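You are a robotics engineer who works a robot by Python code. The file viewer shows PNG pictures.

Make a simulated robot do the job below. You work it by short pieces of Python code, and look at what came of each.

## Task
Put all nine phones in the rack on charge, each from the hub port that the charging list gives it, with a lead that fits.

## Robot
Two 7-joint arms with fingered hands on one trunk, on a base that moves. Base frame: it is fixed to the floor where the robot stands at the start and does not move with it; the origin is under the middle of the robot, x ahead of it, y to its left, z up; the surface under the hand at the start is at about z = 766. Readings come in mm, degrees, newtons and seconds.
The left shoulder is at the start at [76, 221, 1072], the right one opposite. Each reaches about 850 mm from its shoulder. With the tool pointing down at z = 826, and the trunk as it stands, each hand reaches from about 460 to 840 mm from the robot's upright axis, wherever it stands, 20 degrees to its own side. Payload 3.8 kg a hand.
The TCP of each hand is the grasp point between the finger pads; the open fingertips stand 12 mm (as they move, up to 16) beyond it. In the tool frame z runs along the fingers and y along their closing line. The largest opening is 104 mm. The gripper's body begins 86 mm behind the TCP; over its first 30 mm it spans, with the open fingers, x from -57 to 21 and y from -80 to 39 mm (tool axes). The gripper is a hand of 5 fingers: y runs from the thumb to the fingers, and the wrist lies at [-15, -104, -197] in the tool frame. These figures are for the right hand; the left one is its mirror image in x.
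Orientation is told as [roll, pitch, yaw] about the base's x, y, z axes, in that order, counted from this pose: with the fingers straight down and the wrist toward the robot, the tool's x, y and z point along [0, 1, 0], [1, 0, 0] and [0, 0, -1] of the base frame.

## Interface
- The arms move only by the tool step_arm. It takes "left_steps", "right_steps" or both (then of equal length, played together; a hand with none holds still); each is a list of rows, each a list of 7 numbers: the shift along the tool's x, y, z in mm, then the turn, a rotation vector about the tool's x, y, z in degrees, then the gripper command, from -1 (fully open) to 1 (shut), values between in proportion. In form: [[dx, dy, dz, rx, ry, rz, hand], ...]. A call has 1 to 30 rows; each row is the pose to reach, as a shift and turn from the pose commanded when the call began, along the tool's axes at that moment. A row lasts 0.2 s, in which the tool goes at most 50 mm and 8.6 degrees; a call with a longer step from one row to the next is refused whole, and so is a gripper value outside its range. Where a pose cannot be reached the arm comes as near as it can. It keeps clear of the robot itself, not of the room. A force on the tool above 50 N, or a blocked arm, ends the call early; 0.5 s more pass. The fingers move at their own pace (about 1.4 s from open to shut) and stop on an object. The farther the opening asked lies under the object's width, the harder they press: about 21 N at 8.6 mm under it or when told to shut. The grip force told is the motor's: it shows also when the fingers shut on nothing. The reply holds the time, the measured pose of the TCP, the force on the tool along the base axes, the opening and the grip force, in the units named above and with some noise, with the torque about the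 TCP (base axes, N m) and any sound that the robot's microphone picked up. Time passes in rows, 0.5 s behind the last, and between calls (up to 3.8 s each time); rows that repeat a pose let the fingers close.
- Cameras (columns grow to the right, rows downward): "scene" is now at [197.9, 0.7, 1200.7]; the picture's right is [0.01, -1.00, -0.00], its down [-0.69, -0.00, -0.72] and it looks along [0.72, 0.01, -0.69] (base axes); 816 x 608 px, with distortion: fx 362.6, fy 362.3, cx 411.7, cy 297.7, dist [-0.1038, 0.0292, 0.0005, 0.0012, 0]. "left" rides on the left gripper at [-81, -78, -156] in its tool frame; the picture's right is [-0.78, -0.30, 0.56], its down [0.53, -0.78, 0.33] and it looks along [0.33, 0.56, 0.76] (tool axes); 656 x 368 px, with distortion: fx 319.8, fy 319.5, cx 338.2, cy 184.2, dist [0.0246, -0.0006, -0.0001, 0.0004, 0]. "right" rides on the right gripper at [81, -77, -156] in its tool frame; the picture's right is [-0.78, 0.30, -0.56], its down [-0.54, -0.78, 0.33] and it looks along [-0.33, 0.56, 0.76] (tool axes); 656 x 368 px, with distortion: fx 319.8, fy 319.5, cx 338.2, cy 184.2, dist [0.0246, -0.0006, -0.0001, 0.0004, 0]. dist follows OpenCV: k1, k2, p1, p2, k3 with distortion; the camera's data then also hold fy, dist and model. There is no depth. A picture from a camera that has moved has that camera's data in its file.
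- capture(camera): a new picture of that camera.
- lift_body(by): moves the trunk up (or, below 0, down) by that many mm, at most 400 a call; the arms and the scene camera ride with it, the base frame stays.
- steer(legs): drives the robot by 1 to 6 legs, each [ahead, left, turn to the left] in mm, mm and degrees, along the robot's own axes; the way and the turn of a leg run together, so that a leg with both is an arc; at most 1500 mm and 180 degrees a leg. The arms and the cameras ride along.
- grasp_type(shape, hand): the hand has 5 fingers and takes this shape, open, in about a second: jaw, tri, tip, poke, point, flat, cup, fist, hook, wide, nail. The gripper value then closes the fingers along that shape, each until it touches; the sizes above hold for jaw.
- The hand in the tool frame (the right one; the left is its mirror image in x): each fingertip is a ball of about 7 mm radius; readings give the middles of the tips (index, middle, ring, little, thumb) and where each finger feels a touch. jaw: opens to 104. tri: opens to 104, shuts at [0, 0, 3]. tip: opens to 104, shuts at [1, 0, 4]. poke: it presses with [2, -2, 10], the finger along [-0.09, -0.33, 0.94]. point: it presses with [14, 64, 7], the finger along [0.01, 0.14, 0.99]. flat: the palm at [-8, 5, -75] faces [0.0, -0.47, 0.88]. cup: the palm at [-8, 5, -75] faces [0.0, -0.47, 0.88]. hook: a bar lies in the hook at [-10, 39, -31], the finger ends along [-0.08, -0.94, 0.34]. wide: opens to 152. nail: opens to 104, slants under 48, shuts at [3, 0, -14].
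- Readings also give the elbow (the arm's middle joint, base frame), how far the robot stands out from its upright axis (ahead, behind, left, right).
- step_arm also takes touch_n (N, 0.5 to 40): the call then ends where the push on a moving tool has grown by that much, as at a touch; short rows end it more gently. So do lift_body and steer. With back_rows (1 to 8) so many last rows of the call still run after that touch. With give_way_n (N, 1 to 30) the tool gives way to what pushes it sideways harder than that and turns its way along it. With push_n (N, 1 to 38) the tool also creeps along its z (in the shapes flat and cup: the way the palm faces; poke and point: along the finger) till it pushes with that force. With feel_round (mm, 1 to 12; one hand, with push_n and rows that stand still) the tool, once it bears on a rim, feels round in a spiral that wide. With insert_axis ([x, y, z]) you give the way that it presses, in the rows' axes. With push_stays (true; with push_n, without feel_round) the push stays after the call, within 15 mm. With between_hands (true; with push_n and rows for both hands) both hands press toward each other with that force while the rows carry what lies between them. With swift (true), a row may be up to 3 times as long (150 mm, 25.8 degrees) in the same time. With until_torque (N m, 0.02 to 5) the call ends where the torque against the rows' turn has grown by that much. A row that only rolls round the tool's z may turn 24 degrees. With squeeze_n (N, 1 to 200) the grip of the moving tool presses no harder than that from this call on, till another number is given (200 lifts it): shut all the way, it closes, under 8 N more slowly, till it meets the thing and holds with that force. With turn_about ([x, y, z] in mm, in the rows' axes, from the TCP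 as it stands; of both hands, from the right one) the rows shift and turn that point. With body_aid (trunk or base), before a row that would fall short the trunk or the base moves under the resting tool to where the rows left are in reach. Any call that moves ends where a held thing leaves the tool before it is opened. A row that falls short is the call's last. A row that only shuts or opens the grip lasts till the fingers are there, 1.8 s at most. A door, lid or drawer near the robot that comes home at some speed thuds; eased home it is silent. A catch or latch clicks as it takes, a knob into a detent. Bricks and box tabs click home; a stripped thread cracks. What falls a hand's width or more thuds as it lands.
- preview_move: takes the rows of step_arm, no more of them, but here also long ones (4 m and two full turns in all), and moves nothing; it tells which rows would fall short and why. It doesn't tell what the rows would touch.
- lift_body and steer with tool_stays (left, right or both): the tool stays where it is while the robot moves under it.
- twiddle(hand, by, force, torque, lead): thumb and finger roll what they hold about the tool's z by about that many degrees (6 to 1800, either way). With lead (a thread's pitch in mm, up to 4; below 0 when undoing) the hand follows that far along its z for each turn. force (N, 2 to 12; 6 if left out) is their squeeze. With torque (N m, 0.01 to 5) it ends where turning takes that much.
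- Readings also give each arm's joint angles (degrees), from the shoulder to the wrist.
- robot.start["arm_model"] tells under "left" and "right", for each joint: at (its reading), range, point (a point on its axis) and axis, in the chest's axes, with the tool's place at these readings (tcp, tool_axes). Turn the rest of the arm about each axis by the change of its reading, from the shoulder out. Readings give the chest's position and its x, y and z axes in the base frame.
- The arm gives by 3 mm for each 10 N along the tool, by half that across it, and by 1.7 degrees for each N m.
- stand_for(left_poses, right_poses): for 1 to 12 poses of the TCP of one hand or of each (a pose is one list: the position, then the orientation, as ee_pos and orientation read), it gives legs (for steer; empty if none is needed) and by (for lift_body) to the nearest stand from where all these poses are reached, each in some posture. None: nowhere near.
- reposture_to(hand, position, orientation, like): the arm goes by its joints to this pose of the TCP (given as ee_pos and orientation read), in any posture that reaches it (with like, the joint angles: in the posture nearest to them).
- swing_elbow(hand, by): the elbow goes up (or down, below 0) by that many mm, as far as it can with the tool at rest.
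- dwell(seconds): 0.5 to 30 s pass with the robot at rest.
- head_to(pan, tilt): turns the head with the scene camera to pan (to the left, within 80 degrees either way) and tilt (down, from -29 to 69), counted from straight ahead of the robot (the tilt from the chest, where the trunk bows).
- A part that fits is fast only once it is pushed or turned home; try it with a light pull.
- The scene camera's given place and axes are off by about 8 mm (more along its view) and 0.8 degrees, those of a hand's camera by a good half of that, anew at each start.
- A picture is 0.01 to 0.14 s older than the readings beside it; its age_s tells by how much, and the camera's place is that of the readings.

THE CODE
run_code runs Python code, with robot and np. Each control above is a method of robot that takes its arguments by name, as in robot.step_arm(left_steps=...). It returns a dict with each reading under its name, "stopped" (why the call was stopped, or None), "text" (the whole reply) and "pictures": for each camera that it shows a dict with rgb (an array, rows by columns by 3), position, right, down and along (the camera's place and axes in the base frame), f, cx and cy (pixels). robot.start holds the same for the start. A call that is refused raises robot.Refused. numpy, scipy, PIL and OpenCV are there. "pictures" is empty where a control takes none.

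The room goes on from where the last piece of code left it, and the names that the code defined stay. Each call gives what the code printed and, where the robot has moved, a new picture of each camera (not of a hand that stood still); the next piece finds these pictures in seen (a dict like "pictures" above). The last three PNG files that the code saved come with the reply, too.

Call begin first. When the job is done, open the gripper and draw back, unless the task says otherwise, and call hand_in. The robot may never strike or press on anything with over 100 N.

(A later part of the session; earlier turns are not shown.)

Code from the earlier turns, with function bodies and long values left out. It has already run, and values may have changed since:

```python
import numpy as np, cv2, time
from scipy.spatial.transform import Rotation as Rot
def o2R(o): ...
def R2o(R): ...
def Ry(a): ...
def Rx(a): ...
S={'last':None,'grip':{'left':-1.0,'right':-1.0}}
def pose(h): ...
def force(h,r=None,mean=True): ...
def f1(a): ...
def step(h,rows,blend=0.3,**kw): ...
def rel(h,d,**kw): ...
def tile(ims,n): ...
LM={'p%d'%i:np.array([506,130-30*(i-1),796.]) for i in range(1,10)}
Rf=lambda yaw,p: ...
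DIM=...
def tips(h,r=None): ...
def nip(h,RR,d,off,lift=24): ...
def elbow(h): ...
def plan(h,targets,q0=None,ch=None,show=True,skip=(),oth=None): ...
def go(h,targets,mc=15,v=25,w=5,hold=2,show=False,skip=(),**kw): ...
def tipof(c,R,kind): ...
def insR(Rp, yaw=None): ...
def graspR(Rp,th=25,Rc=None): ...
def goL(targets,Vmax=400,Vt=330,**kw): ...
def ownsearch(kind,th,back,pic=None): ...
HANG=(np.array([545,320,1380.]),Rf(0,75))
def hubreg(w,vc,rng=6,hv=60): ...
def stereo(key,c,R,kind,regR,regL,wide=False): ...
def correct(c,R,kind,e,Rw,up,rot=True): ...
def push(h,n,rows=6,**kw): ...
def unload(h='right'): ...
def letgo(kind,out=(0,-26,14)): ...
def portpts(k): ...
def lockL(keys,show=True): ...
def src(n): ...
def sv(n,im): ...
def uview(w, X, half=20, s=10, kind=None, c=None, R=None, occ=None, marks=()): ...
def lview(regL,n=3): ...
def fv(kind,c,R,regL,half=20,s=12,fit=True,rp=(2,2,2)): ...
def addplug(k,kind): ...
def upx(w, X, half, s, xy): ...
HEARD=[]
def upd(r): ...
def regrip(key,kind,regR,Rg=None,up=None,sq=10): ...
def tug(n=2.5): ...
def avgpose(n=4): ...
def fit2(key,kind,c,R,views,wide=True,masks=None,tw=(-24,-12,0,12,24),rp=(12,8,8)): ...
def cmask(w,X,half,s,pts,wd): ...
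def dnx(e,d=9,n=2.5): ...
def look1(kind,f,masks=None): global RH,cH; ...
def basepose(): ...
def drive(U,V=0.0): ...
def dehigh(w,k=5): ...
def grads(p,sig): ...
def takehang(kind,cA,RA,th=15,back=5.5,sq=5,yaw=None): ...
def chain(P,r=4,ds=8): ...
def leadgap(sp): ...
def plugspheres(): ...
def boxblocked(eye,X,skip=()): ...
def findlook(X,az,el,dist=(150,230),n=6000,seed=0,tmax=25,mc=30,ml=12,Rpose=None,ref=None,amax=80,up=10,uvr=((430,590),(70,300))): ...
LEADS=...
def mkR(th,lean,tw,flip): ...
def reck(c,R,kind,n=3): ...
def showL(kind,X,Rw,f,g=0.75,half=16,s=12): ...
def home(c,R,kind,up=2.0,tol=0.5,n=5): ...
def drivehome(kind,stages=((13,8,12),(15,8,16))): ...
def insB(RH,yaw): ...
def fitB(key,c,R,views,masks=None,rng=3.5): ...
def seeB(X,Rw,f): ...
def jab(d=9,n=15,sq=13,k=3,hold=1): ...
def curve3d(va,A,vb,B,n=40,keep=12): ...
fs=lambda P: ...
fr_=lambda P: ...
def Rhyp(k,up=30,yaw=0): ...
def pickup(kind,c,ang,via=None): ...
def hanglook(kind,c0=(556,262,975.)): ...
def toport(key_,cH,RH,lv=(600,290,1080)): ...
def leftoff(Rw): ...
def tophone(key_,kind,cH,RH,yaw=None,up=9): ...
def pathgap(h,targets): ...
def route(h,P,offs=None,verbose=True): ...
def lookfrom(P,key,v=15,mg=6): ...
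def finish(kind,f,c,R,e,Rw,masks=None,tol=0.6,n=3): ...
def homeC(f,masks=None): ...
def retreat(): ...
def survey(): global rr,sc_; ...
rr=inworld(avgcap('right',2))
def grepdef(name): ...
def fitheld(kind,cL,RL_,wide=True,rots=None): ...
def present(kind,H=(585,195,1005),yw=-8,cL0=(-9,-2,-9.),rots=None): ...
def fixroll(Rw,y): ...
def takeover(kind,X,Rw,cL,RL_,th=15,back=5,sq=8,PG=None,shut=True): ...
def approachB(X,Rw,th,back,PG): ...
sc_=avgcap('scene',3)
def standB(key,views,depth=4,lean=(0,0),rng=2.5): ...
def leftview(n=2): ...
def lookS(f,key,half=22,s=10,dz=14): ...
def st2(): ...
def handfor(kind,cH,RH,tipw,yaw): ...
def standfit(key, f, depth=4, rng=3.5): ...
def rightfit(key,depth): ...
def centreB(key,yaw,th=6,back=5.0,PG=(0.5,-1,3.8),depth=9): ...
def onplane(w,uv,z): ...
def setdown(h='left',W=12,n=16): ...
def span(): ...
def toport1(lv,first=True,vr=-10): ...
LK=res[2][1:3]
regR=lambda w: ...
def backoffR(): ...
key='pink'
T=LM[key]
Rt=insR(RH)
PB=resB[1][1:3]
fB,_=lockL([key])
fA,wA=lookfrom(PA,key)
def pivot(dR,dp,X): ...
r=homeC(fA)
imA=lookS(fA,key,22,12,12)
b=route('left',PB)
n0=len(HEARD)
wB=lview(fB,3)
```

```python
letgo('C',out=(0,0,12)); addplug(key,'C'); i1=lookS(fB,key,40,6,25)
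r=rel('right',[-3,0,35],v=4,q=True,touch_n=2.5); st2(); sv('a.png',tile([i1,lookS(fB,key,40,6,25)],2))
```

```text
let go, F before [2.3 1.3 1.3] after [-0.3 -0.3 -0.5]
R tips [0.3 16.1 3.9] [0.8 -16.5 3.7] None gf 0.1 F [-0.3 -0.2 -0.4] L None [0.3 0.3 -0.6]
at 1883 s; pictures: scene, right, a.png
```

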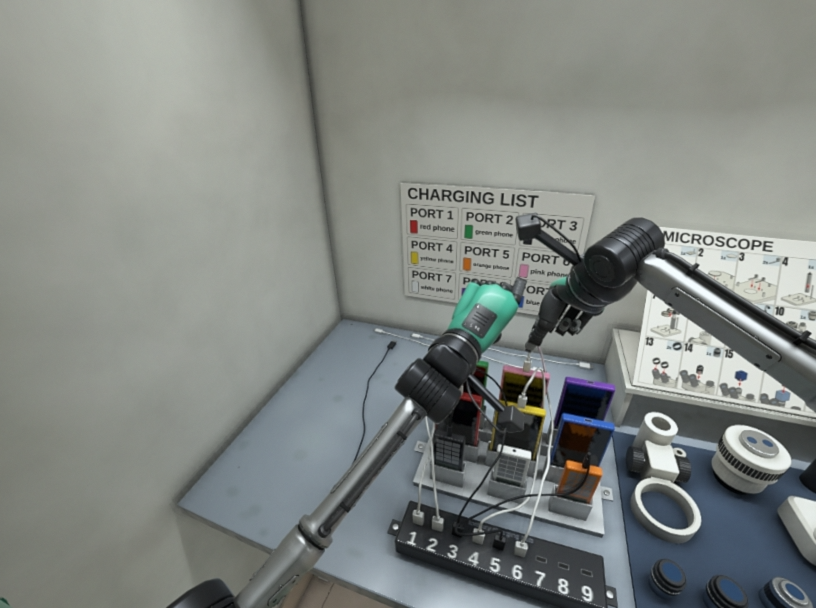

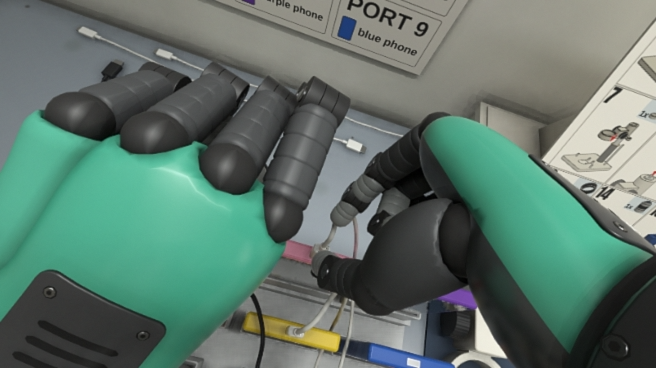

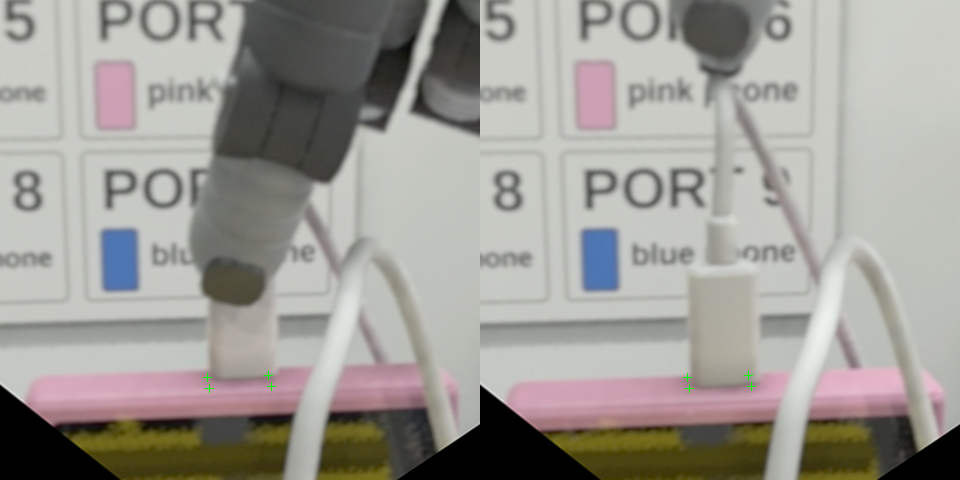

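```python
rel('right',[0,0,20],v=5,q=True,touch_n=2.5,hold=0); retreat(); im=survey(); sv('a.png',im)
```

```text
route via ['[754.7 53.2 1092.4]', '[620.0 260.0 1110.0]'] lead gap 49 clear 35
at 1900 s; pictures: scene, right, left, a.png
```

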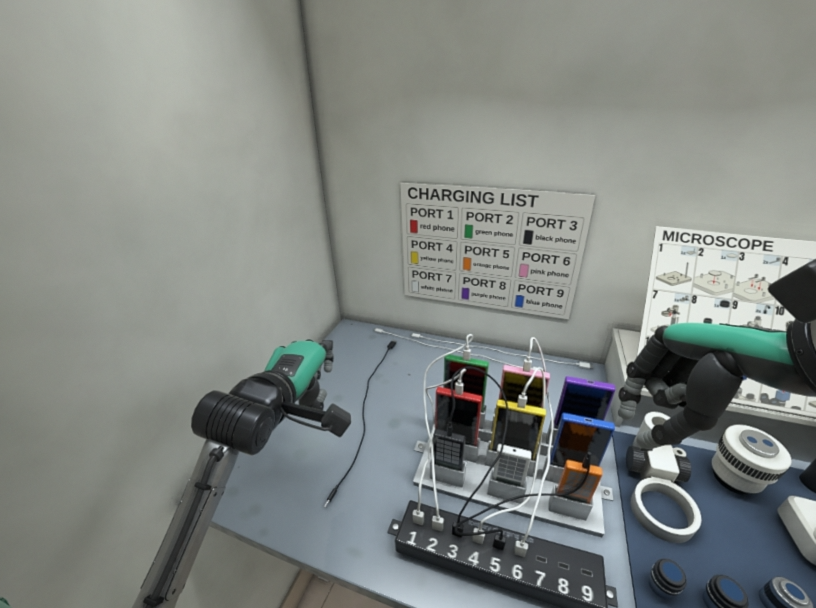

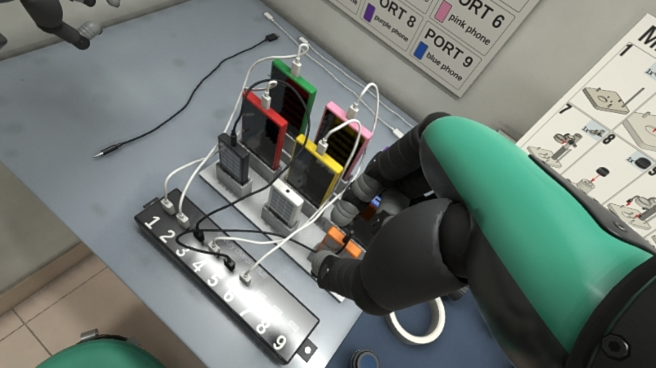

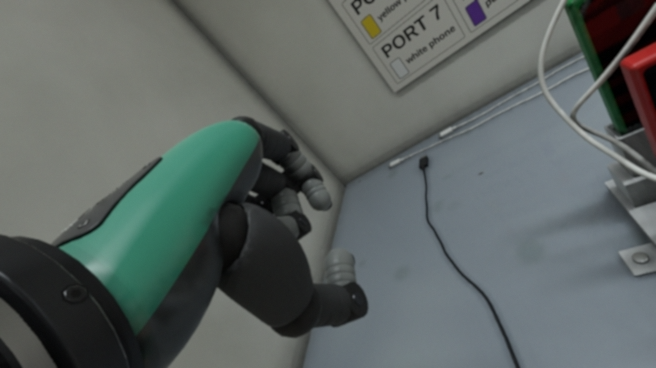

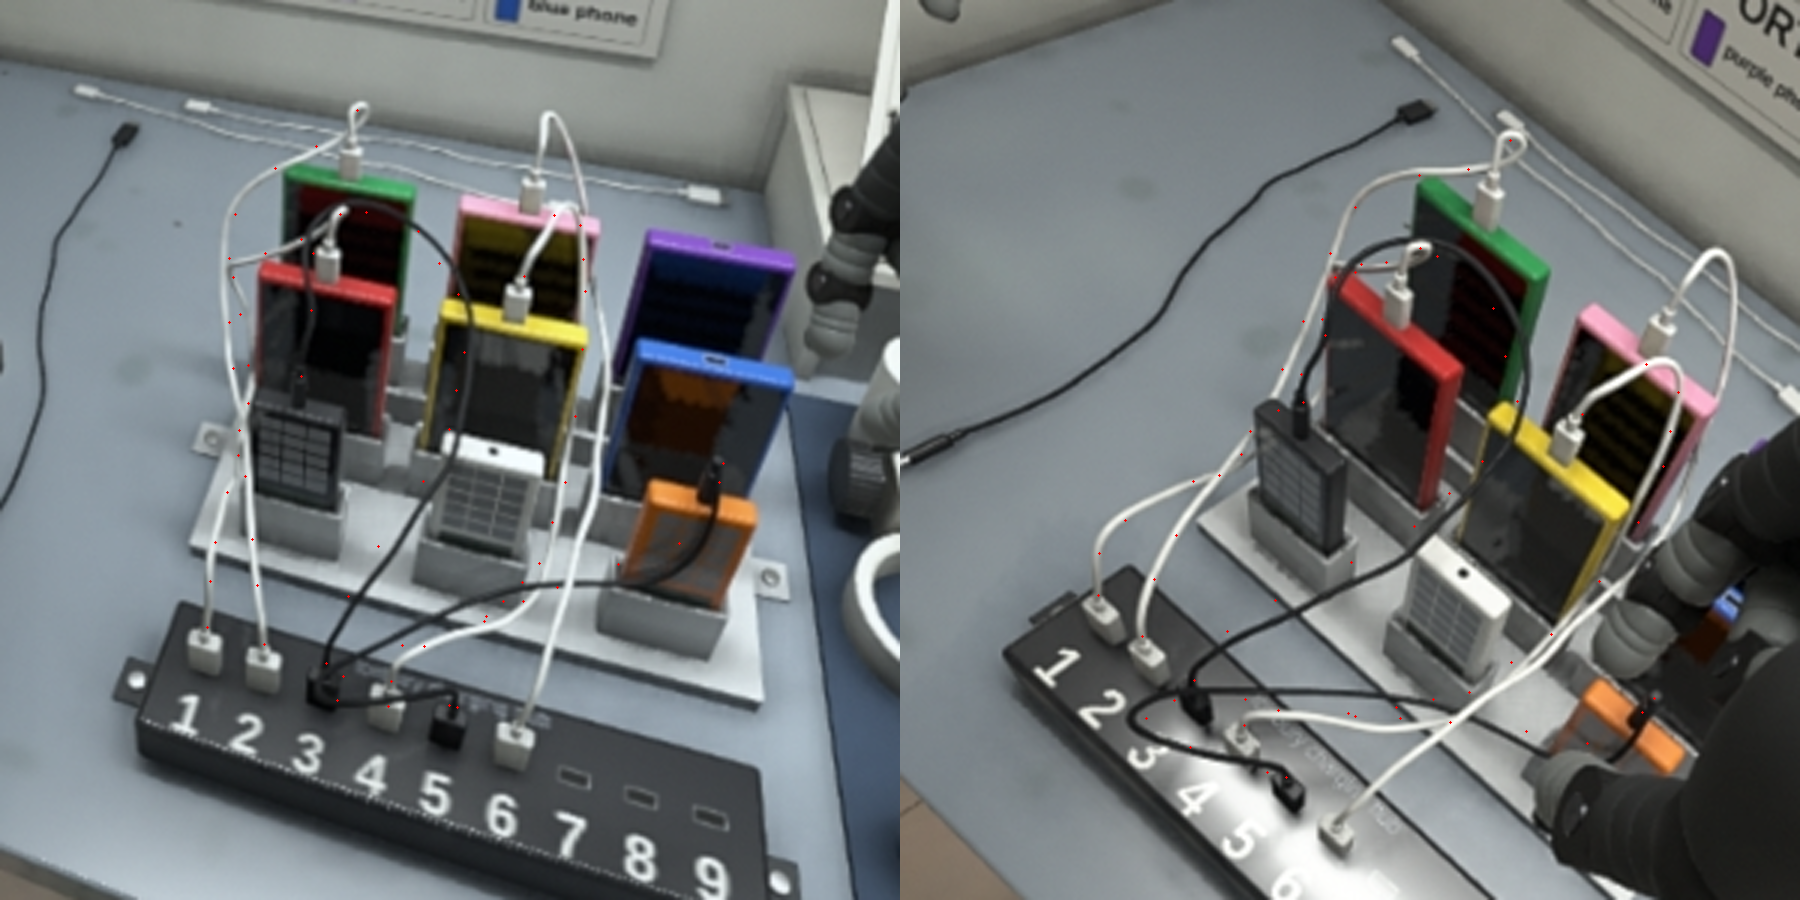

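```python
ps=[(520,722),(545,680),(570,570),(598,480),(607,380),(592,280),(580,200),(566,135),(550,113),(541,140),(535,175)]
pr=[(1342,812),(1385,775),(1460,718),(1560,640),(1640,565),(1690,480),(1728,380),(1733,290),(1715,252),(1680,280),(1665,312)]
c6=curve3d(sc_,fs(ps),rr,fr_(pr),keep=14); print(np.round(c6))
ps=[(325,672),(335,625),(385,550),(445,475),(468,400),(468,300),(425,228),(360,203),(315,230),(307,310),(300,380)]
pr=[(1192,690),(1205,655),(1290,605),(1410,552),(1490,480),(1528,380),(1495,275),(1420,238),(1350,270),(1315,350),(1300,400)]
c3=curve3d(sc_,fs(ps),rr,fr_(pr),keep=14); print(np.round(c3)); print(np.round(LEADS['l3']))
S['deh']=5
cc,RR,d,im=pickup('B',[519,287],178); sv('a.png',im)
```

```text
[[511. -23. 828.]
 [517. -28. 856.]
 [540. -32. 861.]
 [568. -36. 861.]
 [592. -41. 868.]
 [620. -46. 874.]
 [655. -48. 874.]
 [691. -47. 876.]
 [722. -41. 885.]
 [744. -33. 904.]
 [757. -24. 930.]
 [752. -11. 969.]
 [733.   3. 995.]
 [721.   6. 977.]]
[[510.  67. 823.]
 [524.  64. 846.]
 [541.  53. 865.]
 [559.  41. 882.]
 [582.  29. 894.]
 [616.  25. 896.]
 [645.  26. 905.]
 [666.  33. 926.]
 [682.  51. 943.]
 [692.  78. 952.]
 [667. 102. 965.]
 [640. 110. 956.]
 [622. 108. 933.]
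 [612. 107. 907.]]
[[511.  68. 825.]
 [528.  63. 858.]
 [545.  53. 877.]
 [572.  38. 896.]
 [601.  30. 902.]
 [641.  29. 914.]
 [670.  36. 926.]
 [673.  61. 961.]
 [666.  88. 973.]
 [644. 111. 959.]
 [623. 106. 940.]
 [612. 108. 903.]]
plug [523.0 285.6 763.8] ang 176.4 sc 1.18
touch [None, None, None, None, [1.8, -21.0, -7.8]] mid [517.1 285.2 768.2] mid in plug [3.5 1.7 4.5] ang 176.2 sc 1.20
at 1910 s; pictures: scene, left, a.png
```

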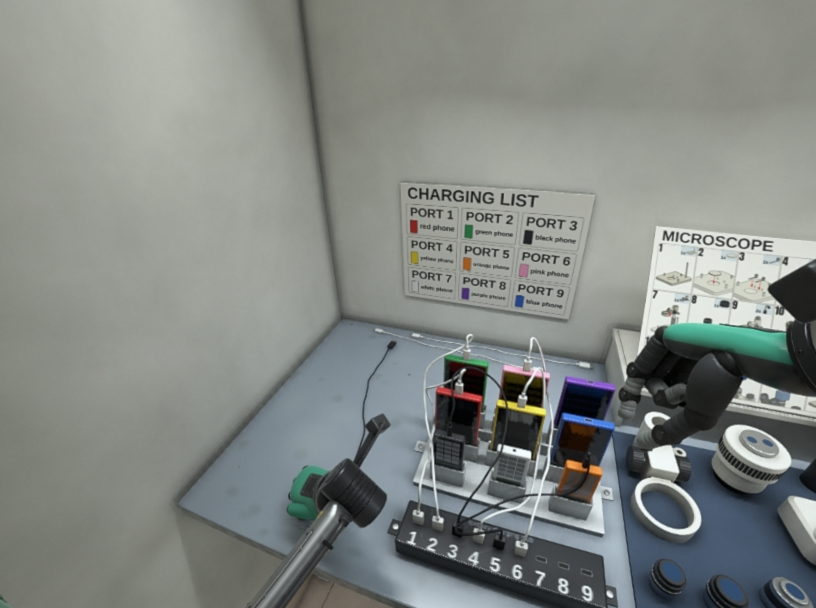

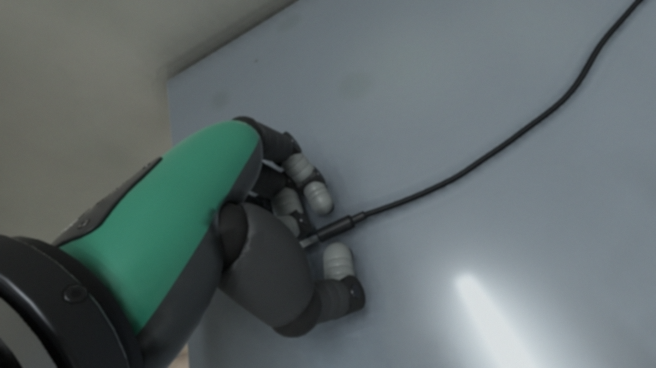

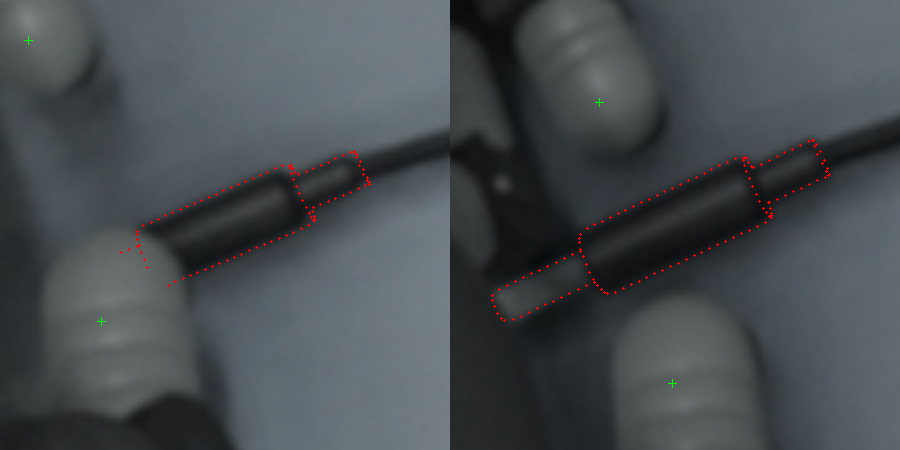

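```python
LEADS['l6']=c6; LEADS['l3']=c3
nip('left',RR,d,5.5); print(tips('left'),S['last'].get('left_touch'))
if S['last'].get('left_touch'):
    goL([(np.array([530,295,860.]),o2R([-10,-5,70])),(np.array([565,305,970.]),Rf(40,15)),(np.array([620,315,1110.]),Rf(5,35)),(np.array([625,325,1270.]),Rf(0,60))],v=20,w=5,hold=0)
    goL(HANG,v=12,hold=4); print(tips('left'),S['last'].get('left_touch'),elbow('left')); S['deh']=0
    cA,RA,VS,im=hanglook('A'); sv('a.png',im)
```

```text
L p [516.6 288.9 775.2] o [-15.1 0.0 86.3] F [-0.0 -0.1 0.1] gap 0.5 gf 9.5 {'left_touch': [[-6.4, 0.9, -9.3], None, None, None, [-6.8, -7.6, -9.1]], "left joints allow a turn about the tool's z of": [120.0, -60.0]} 
(array([ -6.8,   6.1, -12.8]), array([ -3.3, -11.9, -15.9])) [[-6.4, 0.9, -9.3], None, None, None, [-6.8, -7.6, -9.1]]
(array([ -4.3,   5.9, -12.8]), array([ -3.3, -12.2, -15.2])) [[-3.4, 1.3, -7.2], None, None, None, [-3.1, -7.0, -9.8]] [ 280.79  396.43 1010.3 ]
c [561.4 268.4 964.0] axis [-0.    0.05 -1.  ] normal yaw 27.2 1.86 [0.0 0.0]
at 1943 s; pictures: scene, right, left, a.png
```

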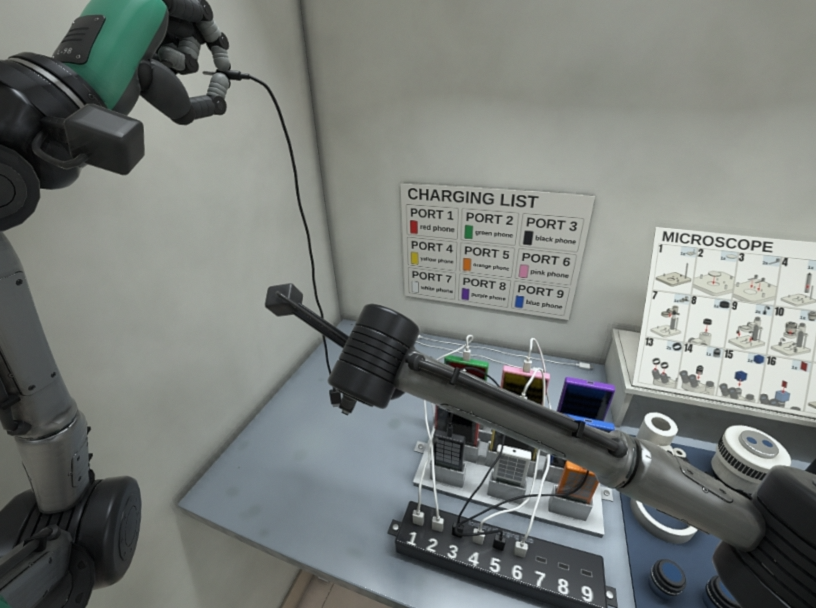

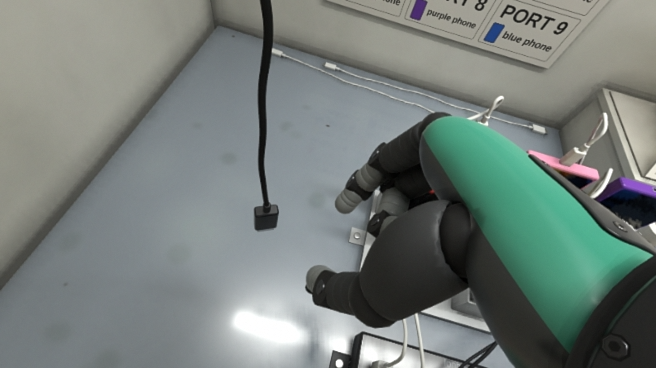

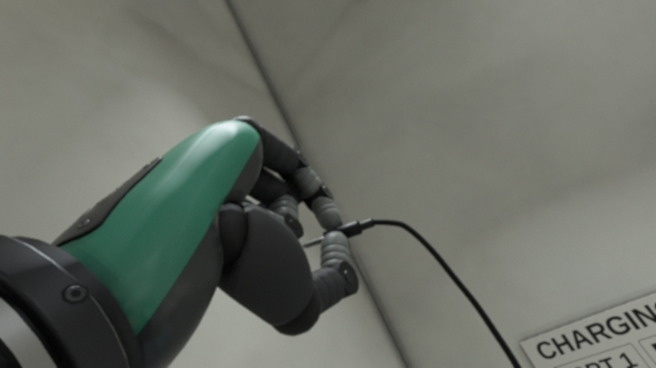

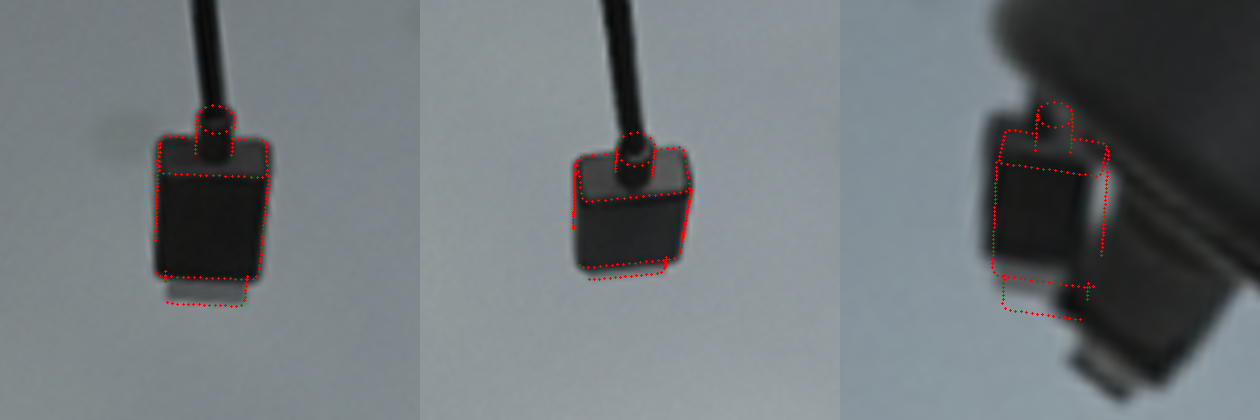

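```python
cH,RH,im=takehang('A',cA,RA,th=12,back=4.5,ymax=86); sv('b.png',im); st2()
if S['last'].get('right_touch') and all(S['last']['right_touch'][i] for i in(0,4)):
    key='p7'; T=LM[key]; toport1((605,185,1035),True,-45)
    r=ownsearch('A',12,4.5); sv('a.png',r[-1]); print(S['last'].get('left_touch'))
```

```text
R p [578.1 243.2 973.7] o [14.5 -1.4 27.0] F [-0.2 0.2 0.1] gap 37.6 gf 0.1 {"right joints allow a turn about the tool's z of": [50.0, -80.0]} 
   err 4.0 mm 0.4 deg
moved [-2.6 -2.5 0.0]
off [0.3 -0.5 -1.0] yaw mismatch 0
R p [560.0 265.8 971.8] o [14.5 -1.0 27.0] F [0.1 0.1 0.0] gap 2.0 gf 4.6 {'right_touch': [[1.4, 4.3, 4.4], None, None, None, [0.2, -4.2, 3.4]], "right joints allow a turn about the tool's z of": [40.0, -80.0]} 
c [0.7 -0.9 7.4] tip [-3.9 -2.7 26.7] theta 13.4 lean -5.3 twist -0.6 sc 1.48 tips [1.2 7.8 5.2] [0.0 -9.5 2.6] gf 4.6
R tips [1.2 7.8 5.2] [0.0 -9.5 2.6] [[1.4, 4.3, 4.4], None, None, None, [0.2, -4.2, 3.4]] gf 4.6 F [0.1 0.1 0.0] L [[-6.1, 1.3, -6.9], None, None, None, [-5.8, -7.4, -7.9]] [-0.0 -0.2 -0.2]
293
361
350
341
266
c [0.6 -0.8 7.2] tip [-3.6 -2.2 26.6] theta 12.2 lean -3.8 twist -3.1 sc 1.51 tips [0.5 7.8 3.9] [0.0 -9.5 2.6] gf 8.7
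[[-7.0, 1.4, -7.5], None, None, None, [-5.6, -7.2, -7.7]]
at 1973 s; pictures: scene, right, left, b.png, a.png
```

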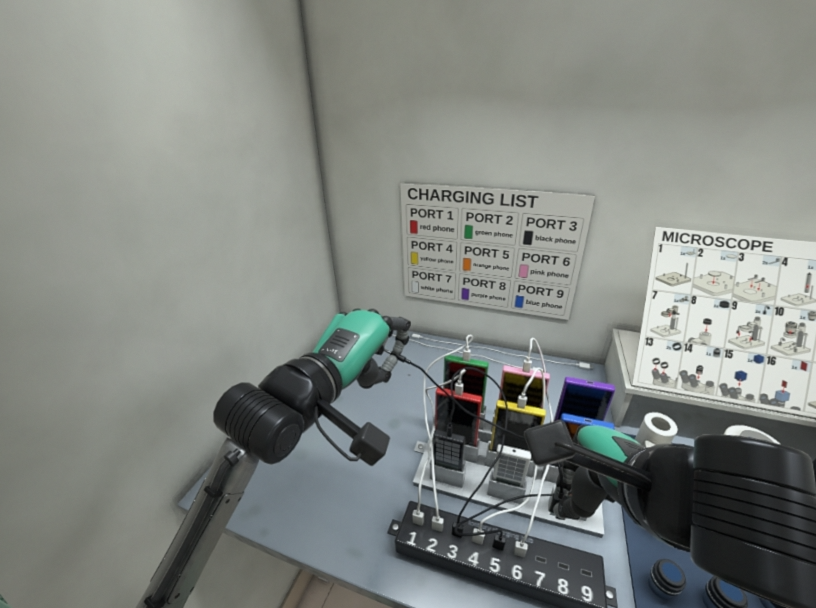

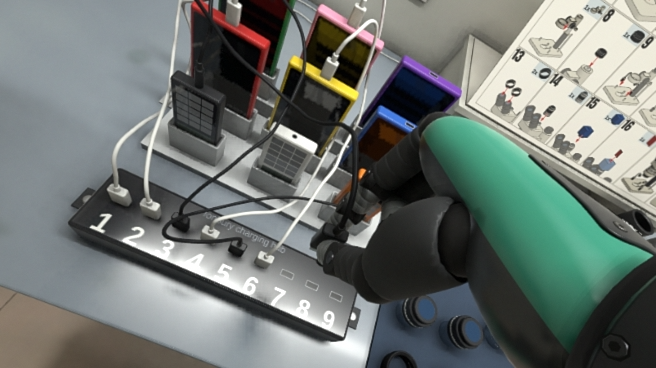

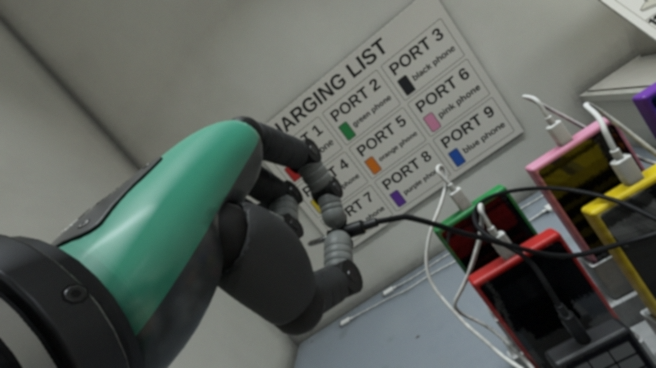

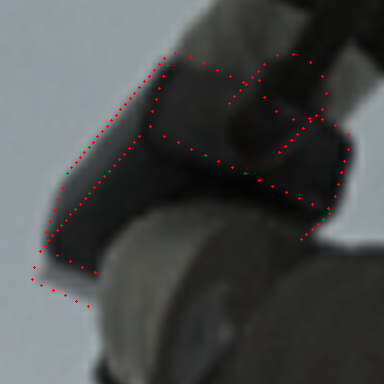

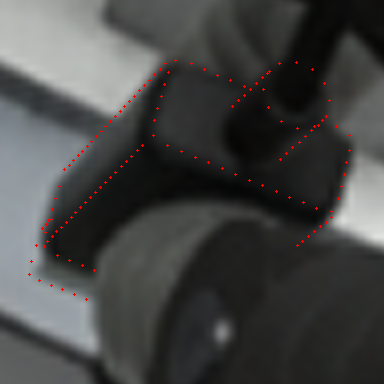

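```python
cH,RH=r[0],r[1]
def overport():
    global Rt
    Rt=insR(RH); pt=T+[0,0,14]-Rt@tipof(cH,RH,'A'); print(f1(R2o(Rt)))
    W=[(pt+[-15,-12,70],Rt),(pt,Rt)]; print('lead gap',pathgap('right',W))
    go('right',W[0],v=12,hold=0); print(span()); go('right',W[1],v=6,hold=3,touch_n=4); print(span(),force('right'))
overport()
res=findlook(T+[0,0,12],(128,170),(14,34),dist=(150,290),ref=LK,ml=20)
```

```text
[12.2 -3.8 -3.8]
lead gap 17
305
327 [-0.01  0.37 -0.3 ]
102 [541.6 46.9 894.4] [36.8 -33.6 -49.6] [-16  12 -25 128 -16 -27 -13] uv [573. 126.] d 206 az 153 el 30 arm 28 lead 25
110 [534.1 17.6 903.5] [30.3 -45.1 -56.3] [-12  23 -28 125  -4 -13  -6] uv [558. 224.] d 215 az 151 el 29 arm 32 lead 22
111 [549.6 -15.0 906.0] [24.8 -46.4 -61.3] [  2  31 -36 120   9 -12  -3] uv [552. 283.] d 203 az 148 el 34 arm 26 lead 22
113 [489.2 92.0 857.1] [16.1 -31.0 -23.6] [-32   0 -18 134 -18 -29  -7] uv [540.  83.] d 240 az 155 el 29 arm 69 lead 30
113 [529.2 62.0 877.6] [46.1 -34.3 -60.6] [-19  20 -23 126 -16 -14 -13] uv [518.  79.] d 216 az 146 el 17 arm 56 lead 21
at 1978 s; pictures: scene, right
```

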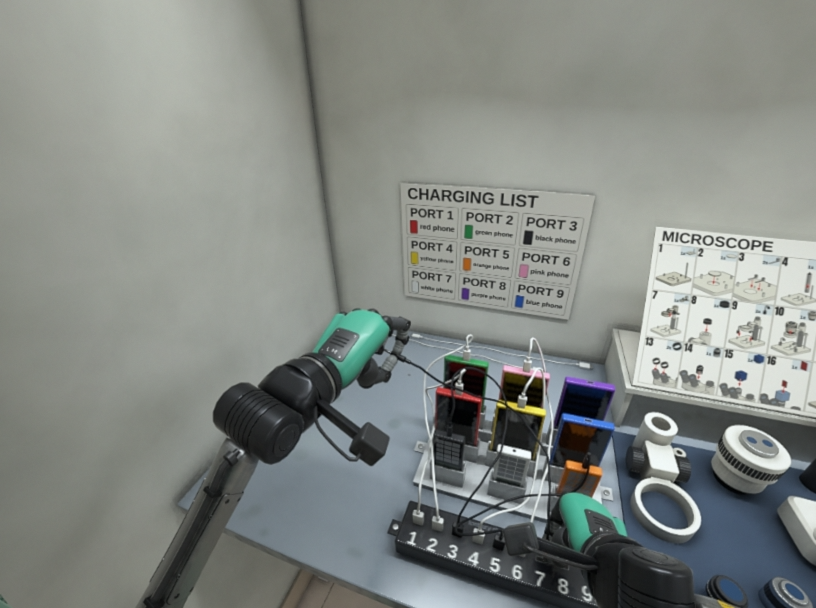

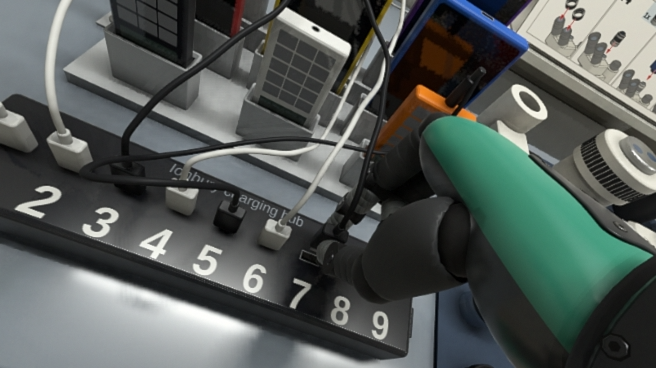

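```python
def heldgap(p,R):
    P=np.array([[x,-3,-3-0.0*x] for x in(15,0,-15,-30,-45)],float)+[0,0,-5]; Wd=P@R.T+p; L=np.vstack([chain(v)[:,:3] for v in LEADS.values()])
    return round(float(np.linalg.norm(Wd[:,None]-L[None],axis=2).min()))
for i,r_ in enumerate(res[:16]): print(i,round(r_[0]),f1(r_[1]),r_[5:],heldgap(r_[1],r_[2]))
```

```text
0 102 [541.6 46.9 894.4] (206, 153, 30, 28, 25) 19
1 110 [534.1 17.6 903.5] (215, 151, 29, 32, 22) 39
2 111 [549.6 -15.0 906.0] (203, 148, 34, 26, 22) 42
3 113 [489.2 92.0 857.1] (240, 155, 29, 69, 30) 10
4 113 [529.2 62.0 877.6] (216, 146, 17, 56, 21) 10
5 113 [500.6 57.1 891.5] (226, 163, 28, 25, 23) 29
6 114 [499.6 72.6 901.6] (238, 156, 25, 29, 39) 31
7 115 [503.5 81.0 900.0] (239, 156, 30, 34, 45) 30
8 117 [540.0 41.7 904.9] (220, 143, 25, 30, 32) 21
9 118 [502.8 69.4 905.4] (240, 152, 22, 25, 42) 28
10 118 [490.0 89.8 888.4] (244, 159, 34, 39, 47) 26
11 118 [502.9 99.0 899.6] (256, 149, 29, 56, 45) 34
12 119 [536.4 70.2 900.0] (237, 140, 26, 55, 34) 25
13 119 [474.3 17.1 862.7] (249, 164, 22, 30, 26) 21
14 119 [513.7 76.6 875.6] (243, 148, 30, 78, 20) 27
15 119 [468.9 61.7 880.4] (253, 164, 23, 25, 38) 37
at 1978 s; pictures: none, as the robot has not moved
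```

```python
LK=res[7][1:3]; b=route('left',LK); goL(b[1],v=12,w=4,hold=4); print(S['last'].get('left_touch'))
regR=lambda w:hubreg(w,T[1]); regL,imL=lockL(['p7','p8','p9']); sv('l.png',imL)
out=stereo(key,cH,RH,'A',regR,regL,wide=True); sv('a.png',out[-1])
```

```text
route via [] lead gap 45 clear 34
[[-5.6, 1.2, -7.2], None, None, None, [-4.8, -6.6, -7.1]]
left lock [0.4 1.2 -0.4] 0.15
tip-socket [0.6 0.2 14.6] tilt [0.1 -0.7] yaw -1.2 | sc 1.20 [0.1 0.1] reg R [-1.4 0.3] 0.76 L [0.4 1.2] 0.15 | c [0.8 -1.4 6.2]  theta 12.9 lean -3.7 twist -1.8
at 1983 s; pictures: scene, left, l.png, a.png
```

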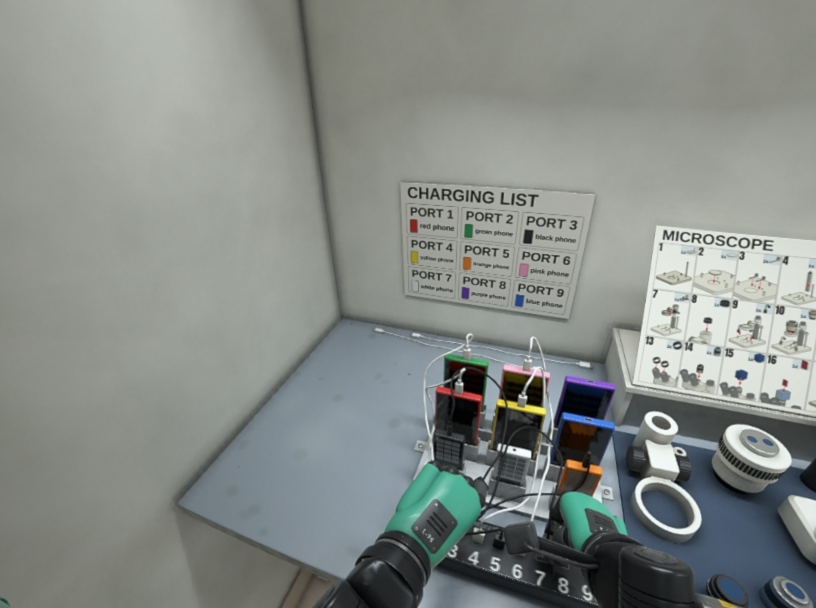

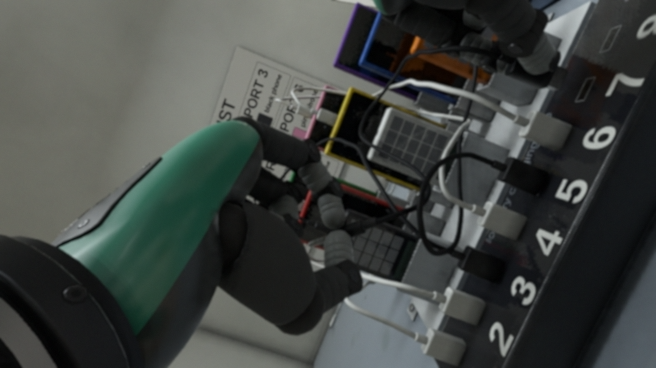

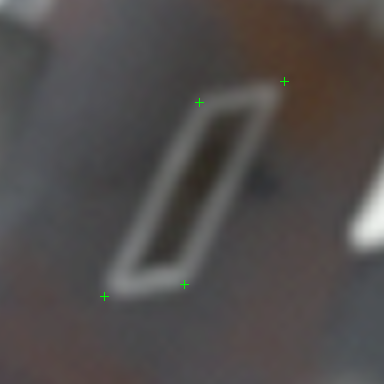

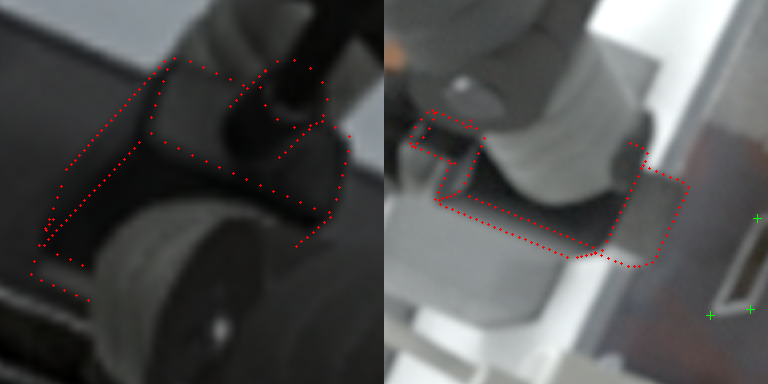

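```python
cH,RH,e,Rw,_=out
X,Rw,e=reck(cH,RH,'A'); correct(cH,RH,'A',e,Rw,6)
r=home(cH,RH,'A',2.5); X,Rw,e=reck(cH,RH,'A'); i1=showL('A',X,Rw,regL)
dnx(e*0.4); push('right',4,4); X,Rw,e=reck(cH,RH,'A'); sv('a.png',tile([i1,showL('A',X,Rw,regL)],1))
```

```text
reckoned tip-socket [0.6 0.2 14.6] tilt [0.1 -0.7] F [-0.1 -0.5 -0.3]
reckoned tip-socket [-0.2 0.0 6.2] tilt [0.1 -0.7] F [0.1 -0.1 -0.1]
reckoned tip-socket [1.3 -0.1 1.3] tilt [0.2 -0.7] F [0.1 0.1 -0.3]
reckoned tip-socket [-0.3 0.6 3.8] tilt [0.1 -0.7] F [-0.2 -0.2 -0.3]
reckoned tip-socket [-0.9 -0.6 2.7] tilt [0.1 -0.7] F [0.2 0.3 -0.1]
reckoned tip-socket [0.8 -0.3 3.2] tilt [0.1 -0.7] F [-0.0 0.1 -0.2]
reckoned tip-socket [-0.4 0.3 1.9] tilt [0.2 -0.7] F [-0.3 -0.1 -0.3]
reckoned tip-socket [-0.4 0.3 1.9] tilt [0.2 -0.7] F [-0.3 -0.1 -0.3]
reckoned tip-socket [-0.6 -0.7 -2.7] tilt [0.3 -0.7] F [0.6 0.3 2.6]
at 1992 s; pictures: scene, right, a.png
```

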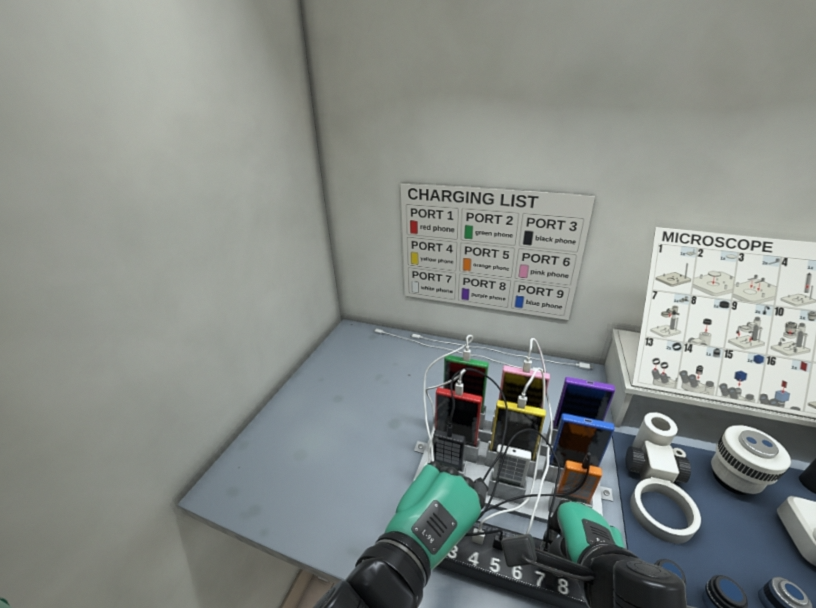

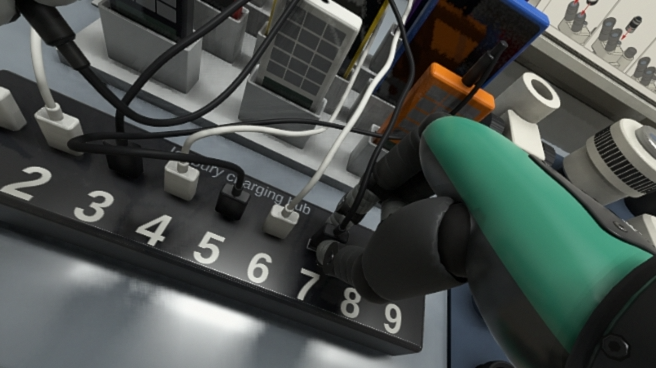

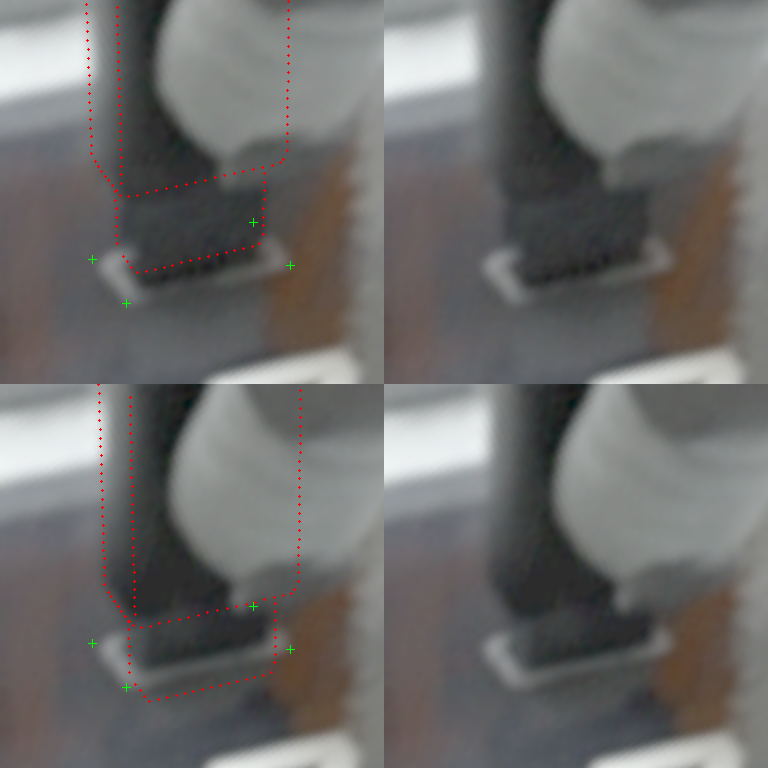

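```python
n0=len(HEARD); drivehome('A'); print(HEARD[n0:])
X,Rw,e=reck(cH,RH,'A'); sv('a.png',showL('A',X,Rw,regL))
if any('snap' in h[1] for h in HEARD[n0:]): letgo('A'); addplug(key,'A')
st2()
```

```text
HEARD 1993.7 snap
F [-0.1 -0.8 8.1] z 812.9 tips [0.4 6.6 4.5] [0.0 -9.5 2.6]
[(1993.7, 'snap')]
reckoned tip-socket [-0.3 0.3 -9.1] tilt [0.5 -0.7] F [-0.1 -0.8 8.1]
let go, F before [0.6 0.1 1.4] after [0.2 0.1 -0.1]
R tips [0.2 18.0 4.0] [-0.4 -18.0 3.4] None gf 0.1 F [0.2 0.1 -0.1] L [[-1.6, 1.7, -8.4], None, None, None, [-1.5, -6.1, -7.2]] [0.4 0.4 -0.3]
at 1999 s; pictures: scene, right, a.png
```

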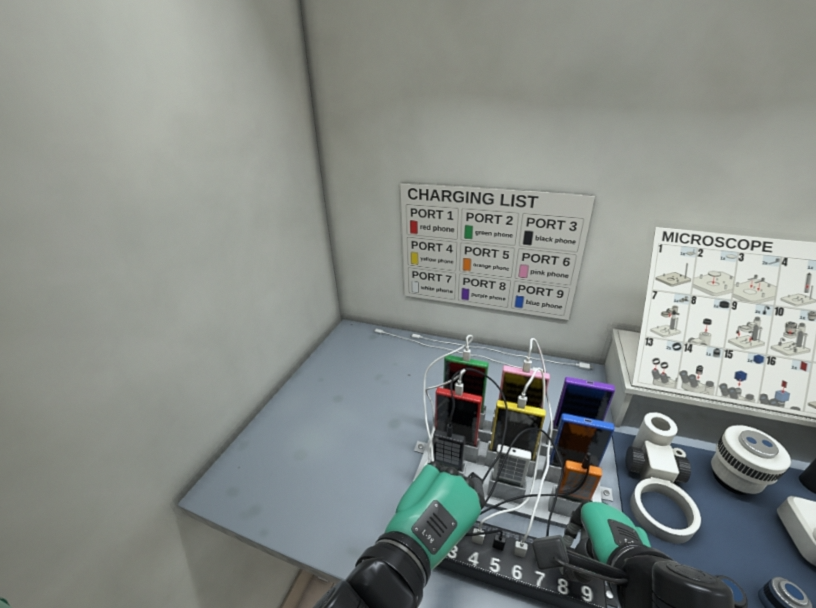

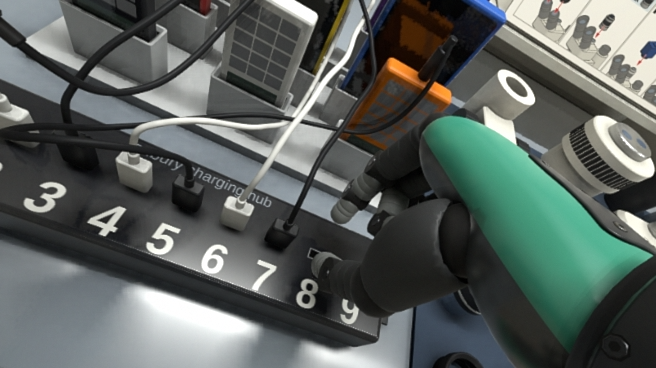

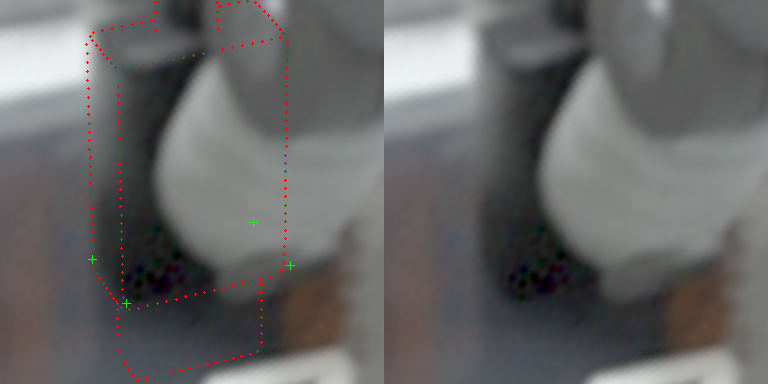

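```python
def liftL(H,yw=-8):
    p,R=pose('left'); H=np.array(H,float); Rl=o2R([0,0,yw])@Ry(-58)@Rx(-45)
    Rm=R@Rot.from_rotvec(Rot.from_matrix(R.T@Rl).as_rotvec()*0.35).as_matrix()
    W=[(p+(H-p)*[0.3,0.4,0.45],Rm),(H-Rl@[-8,-2,-8],Rl)]; print('gap',pathgap('left',W)); plan('left',W); goL(W[0],v=8,w=4,hold=0)
backoffR(); H=np.array([592,165,1015.]); liftL(H)
X,Rw,cL,RL_,im=present('B',H,-8,cL0=(-8,-3,-8),rots=range(-50,41,10)); sv('a.png',im); st2(); print(tips('left'))
```

```text
gap 53
[530.3 114.5 951.4] q [-21  16 -12 141  -4 -35  13] e0/0 el [ 39 296 935] thumb-pl_p2:72 thumb-pl_p1:74 thumb-pl_p3:76 
[599.1 164.7 1006.0] q [-11  10   4 130  33 -31  39] e0/0 el [ 87 275 918] index-pl_black:81 thumb-pl_black:88 index-pl_red:96 
held: in left c [-6.7 -1.7 -4.6] axis [ 0.94  0.01 -0.33] width [-0.02  1.   -0.04] sc 1.64 [0.7 0.6]
R tips [-0.2 25.0 4.4] [-0.4 -26.4 2.9] None gf 0.0 F [0.0 0.0 0.2] L [[-0.3, 1.7, -8.2], None, None, None, [0.5, -5.5, -7.2]] [0.1 0.0 -0.5]
(array([ -4.9,   5.9, -12.5]), array([ -2.3, -12. , -14.5]))
at 2018 s; pictures: scene, right, left, a.png
```

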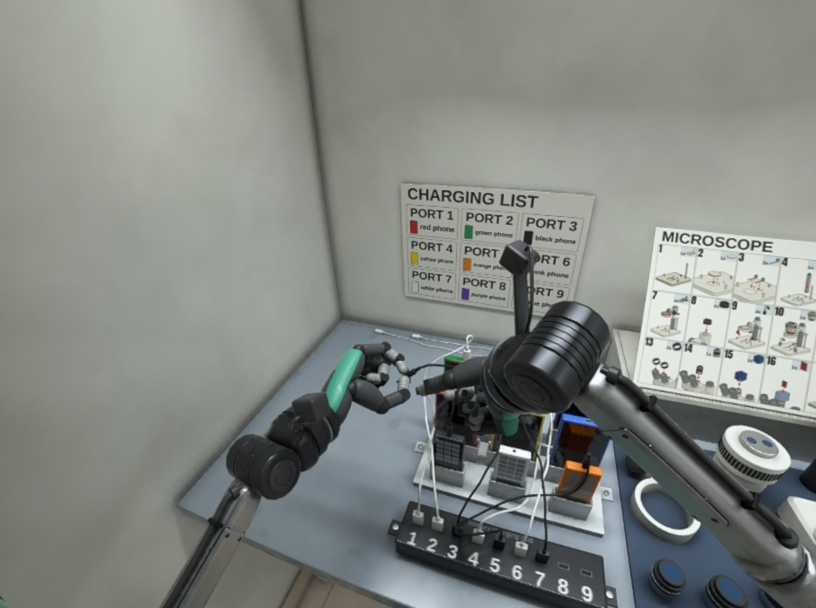

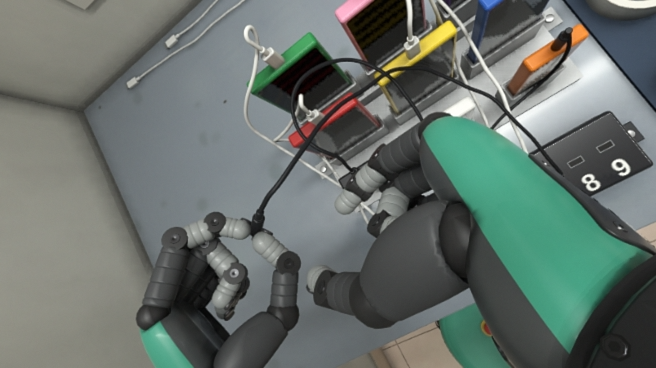

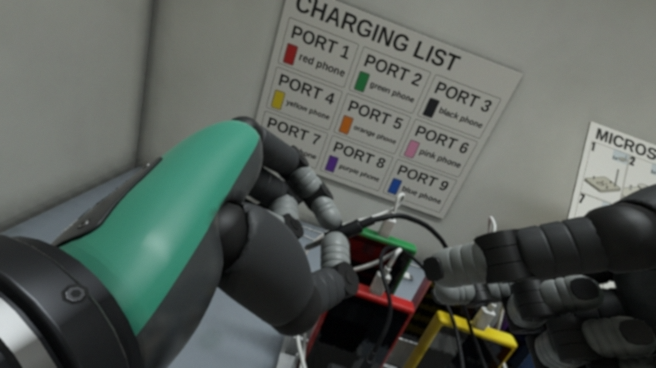

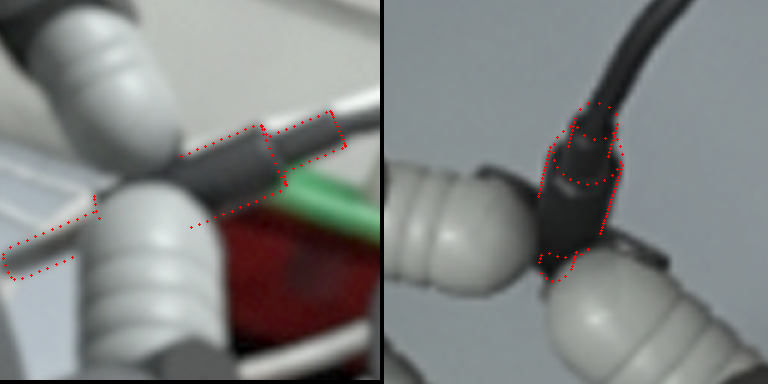

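```python
Rw=fixroll(Rw,pose('left')[1][:,1]); PG=np.array([0.3,0.5,3.8]); Rg=graspR(Rw,9); gp=X-Rw[:,0]*6.5
go('right',(gp-Rg@PG-Rg@[18,0,16],Rg),skip=('index','thumb'),v=8,hold=3,mc=8)
X,Rw,cL,RL_,im0=fitheld('B',cL,RL_,wide=False); Rw=fixroll(Rw,pose('left')[1][:,1])
im=approachB(X,Rw,9,6.3,PG); sv('a.png',tile([im0,im],1)); st2()
```

```text
held: in left c [-7.0 -1.2 -5.1] axis [ 0.94 -0.1  -0.34] width [ 0.05  0.99 -0.15] sc 1.50 [0.7 0.6]
off [1.8 0.3 -0.0]
off [0.9 -1.5 -0.7]
in tool [-2.5 0.1 9.8] [-0.3 0.0 -0.0] [0.1 -0.3 0.3]
R tips [-0.2 25.0 4.4] [-0.4 -26.4 2.9] None gf 0.1 F [0.1 -0.3 0.3] L [[-1.9, 0.6, -9.3], None, None, None, [-2.1, -6.7, -7.7]] [-0.3 0.0 -0.0]
at 2024 s; pictures: scene, right, a.png
```

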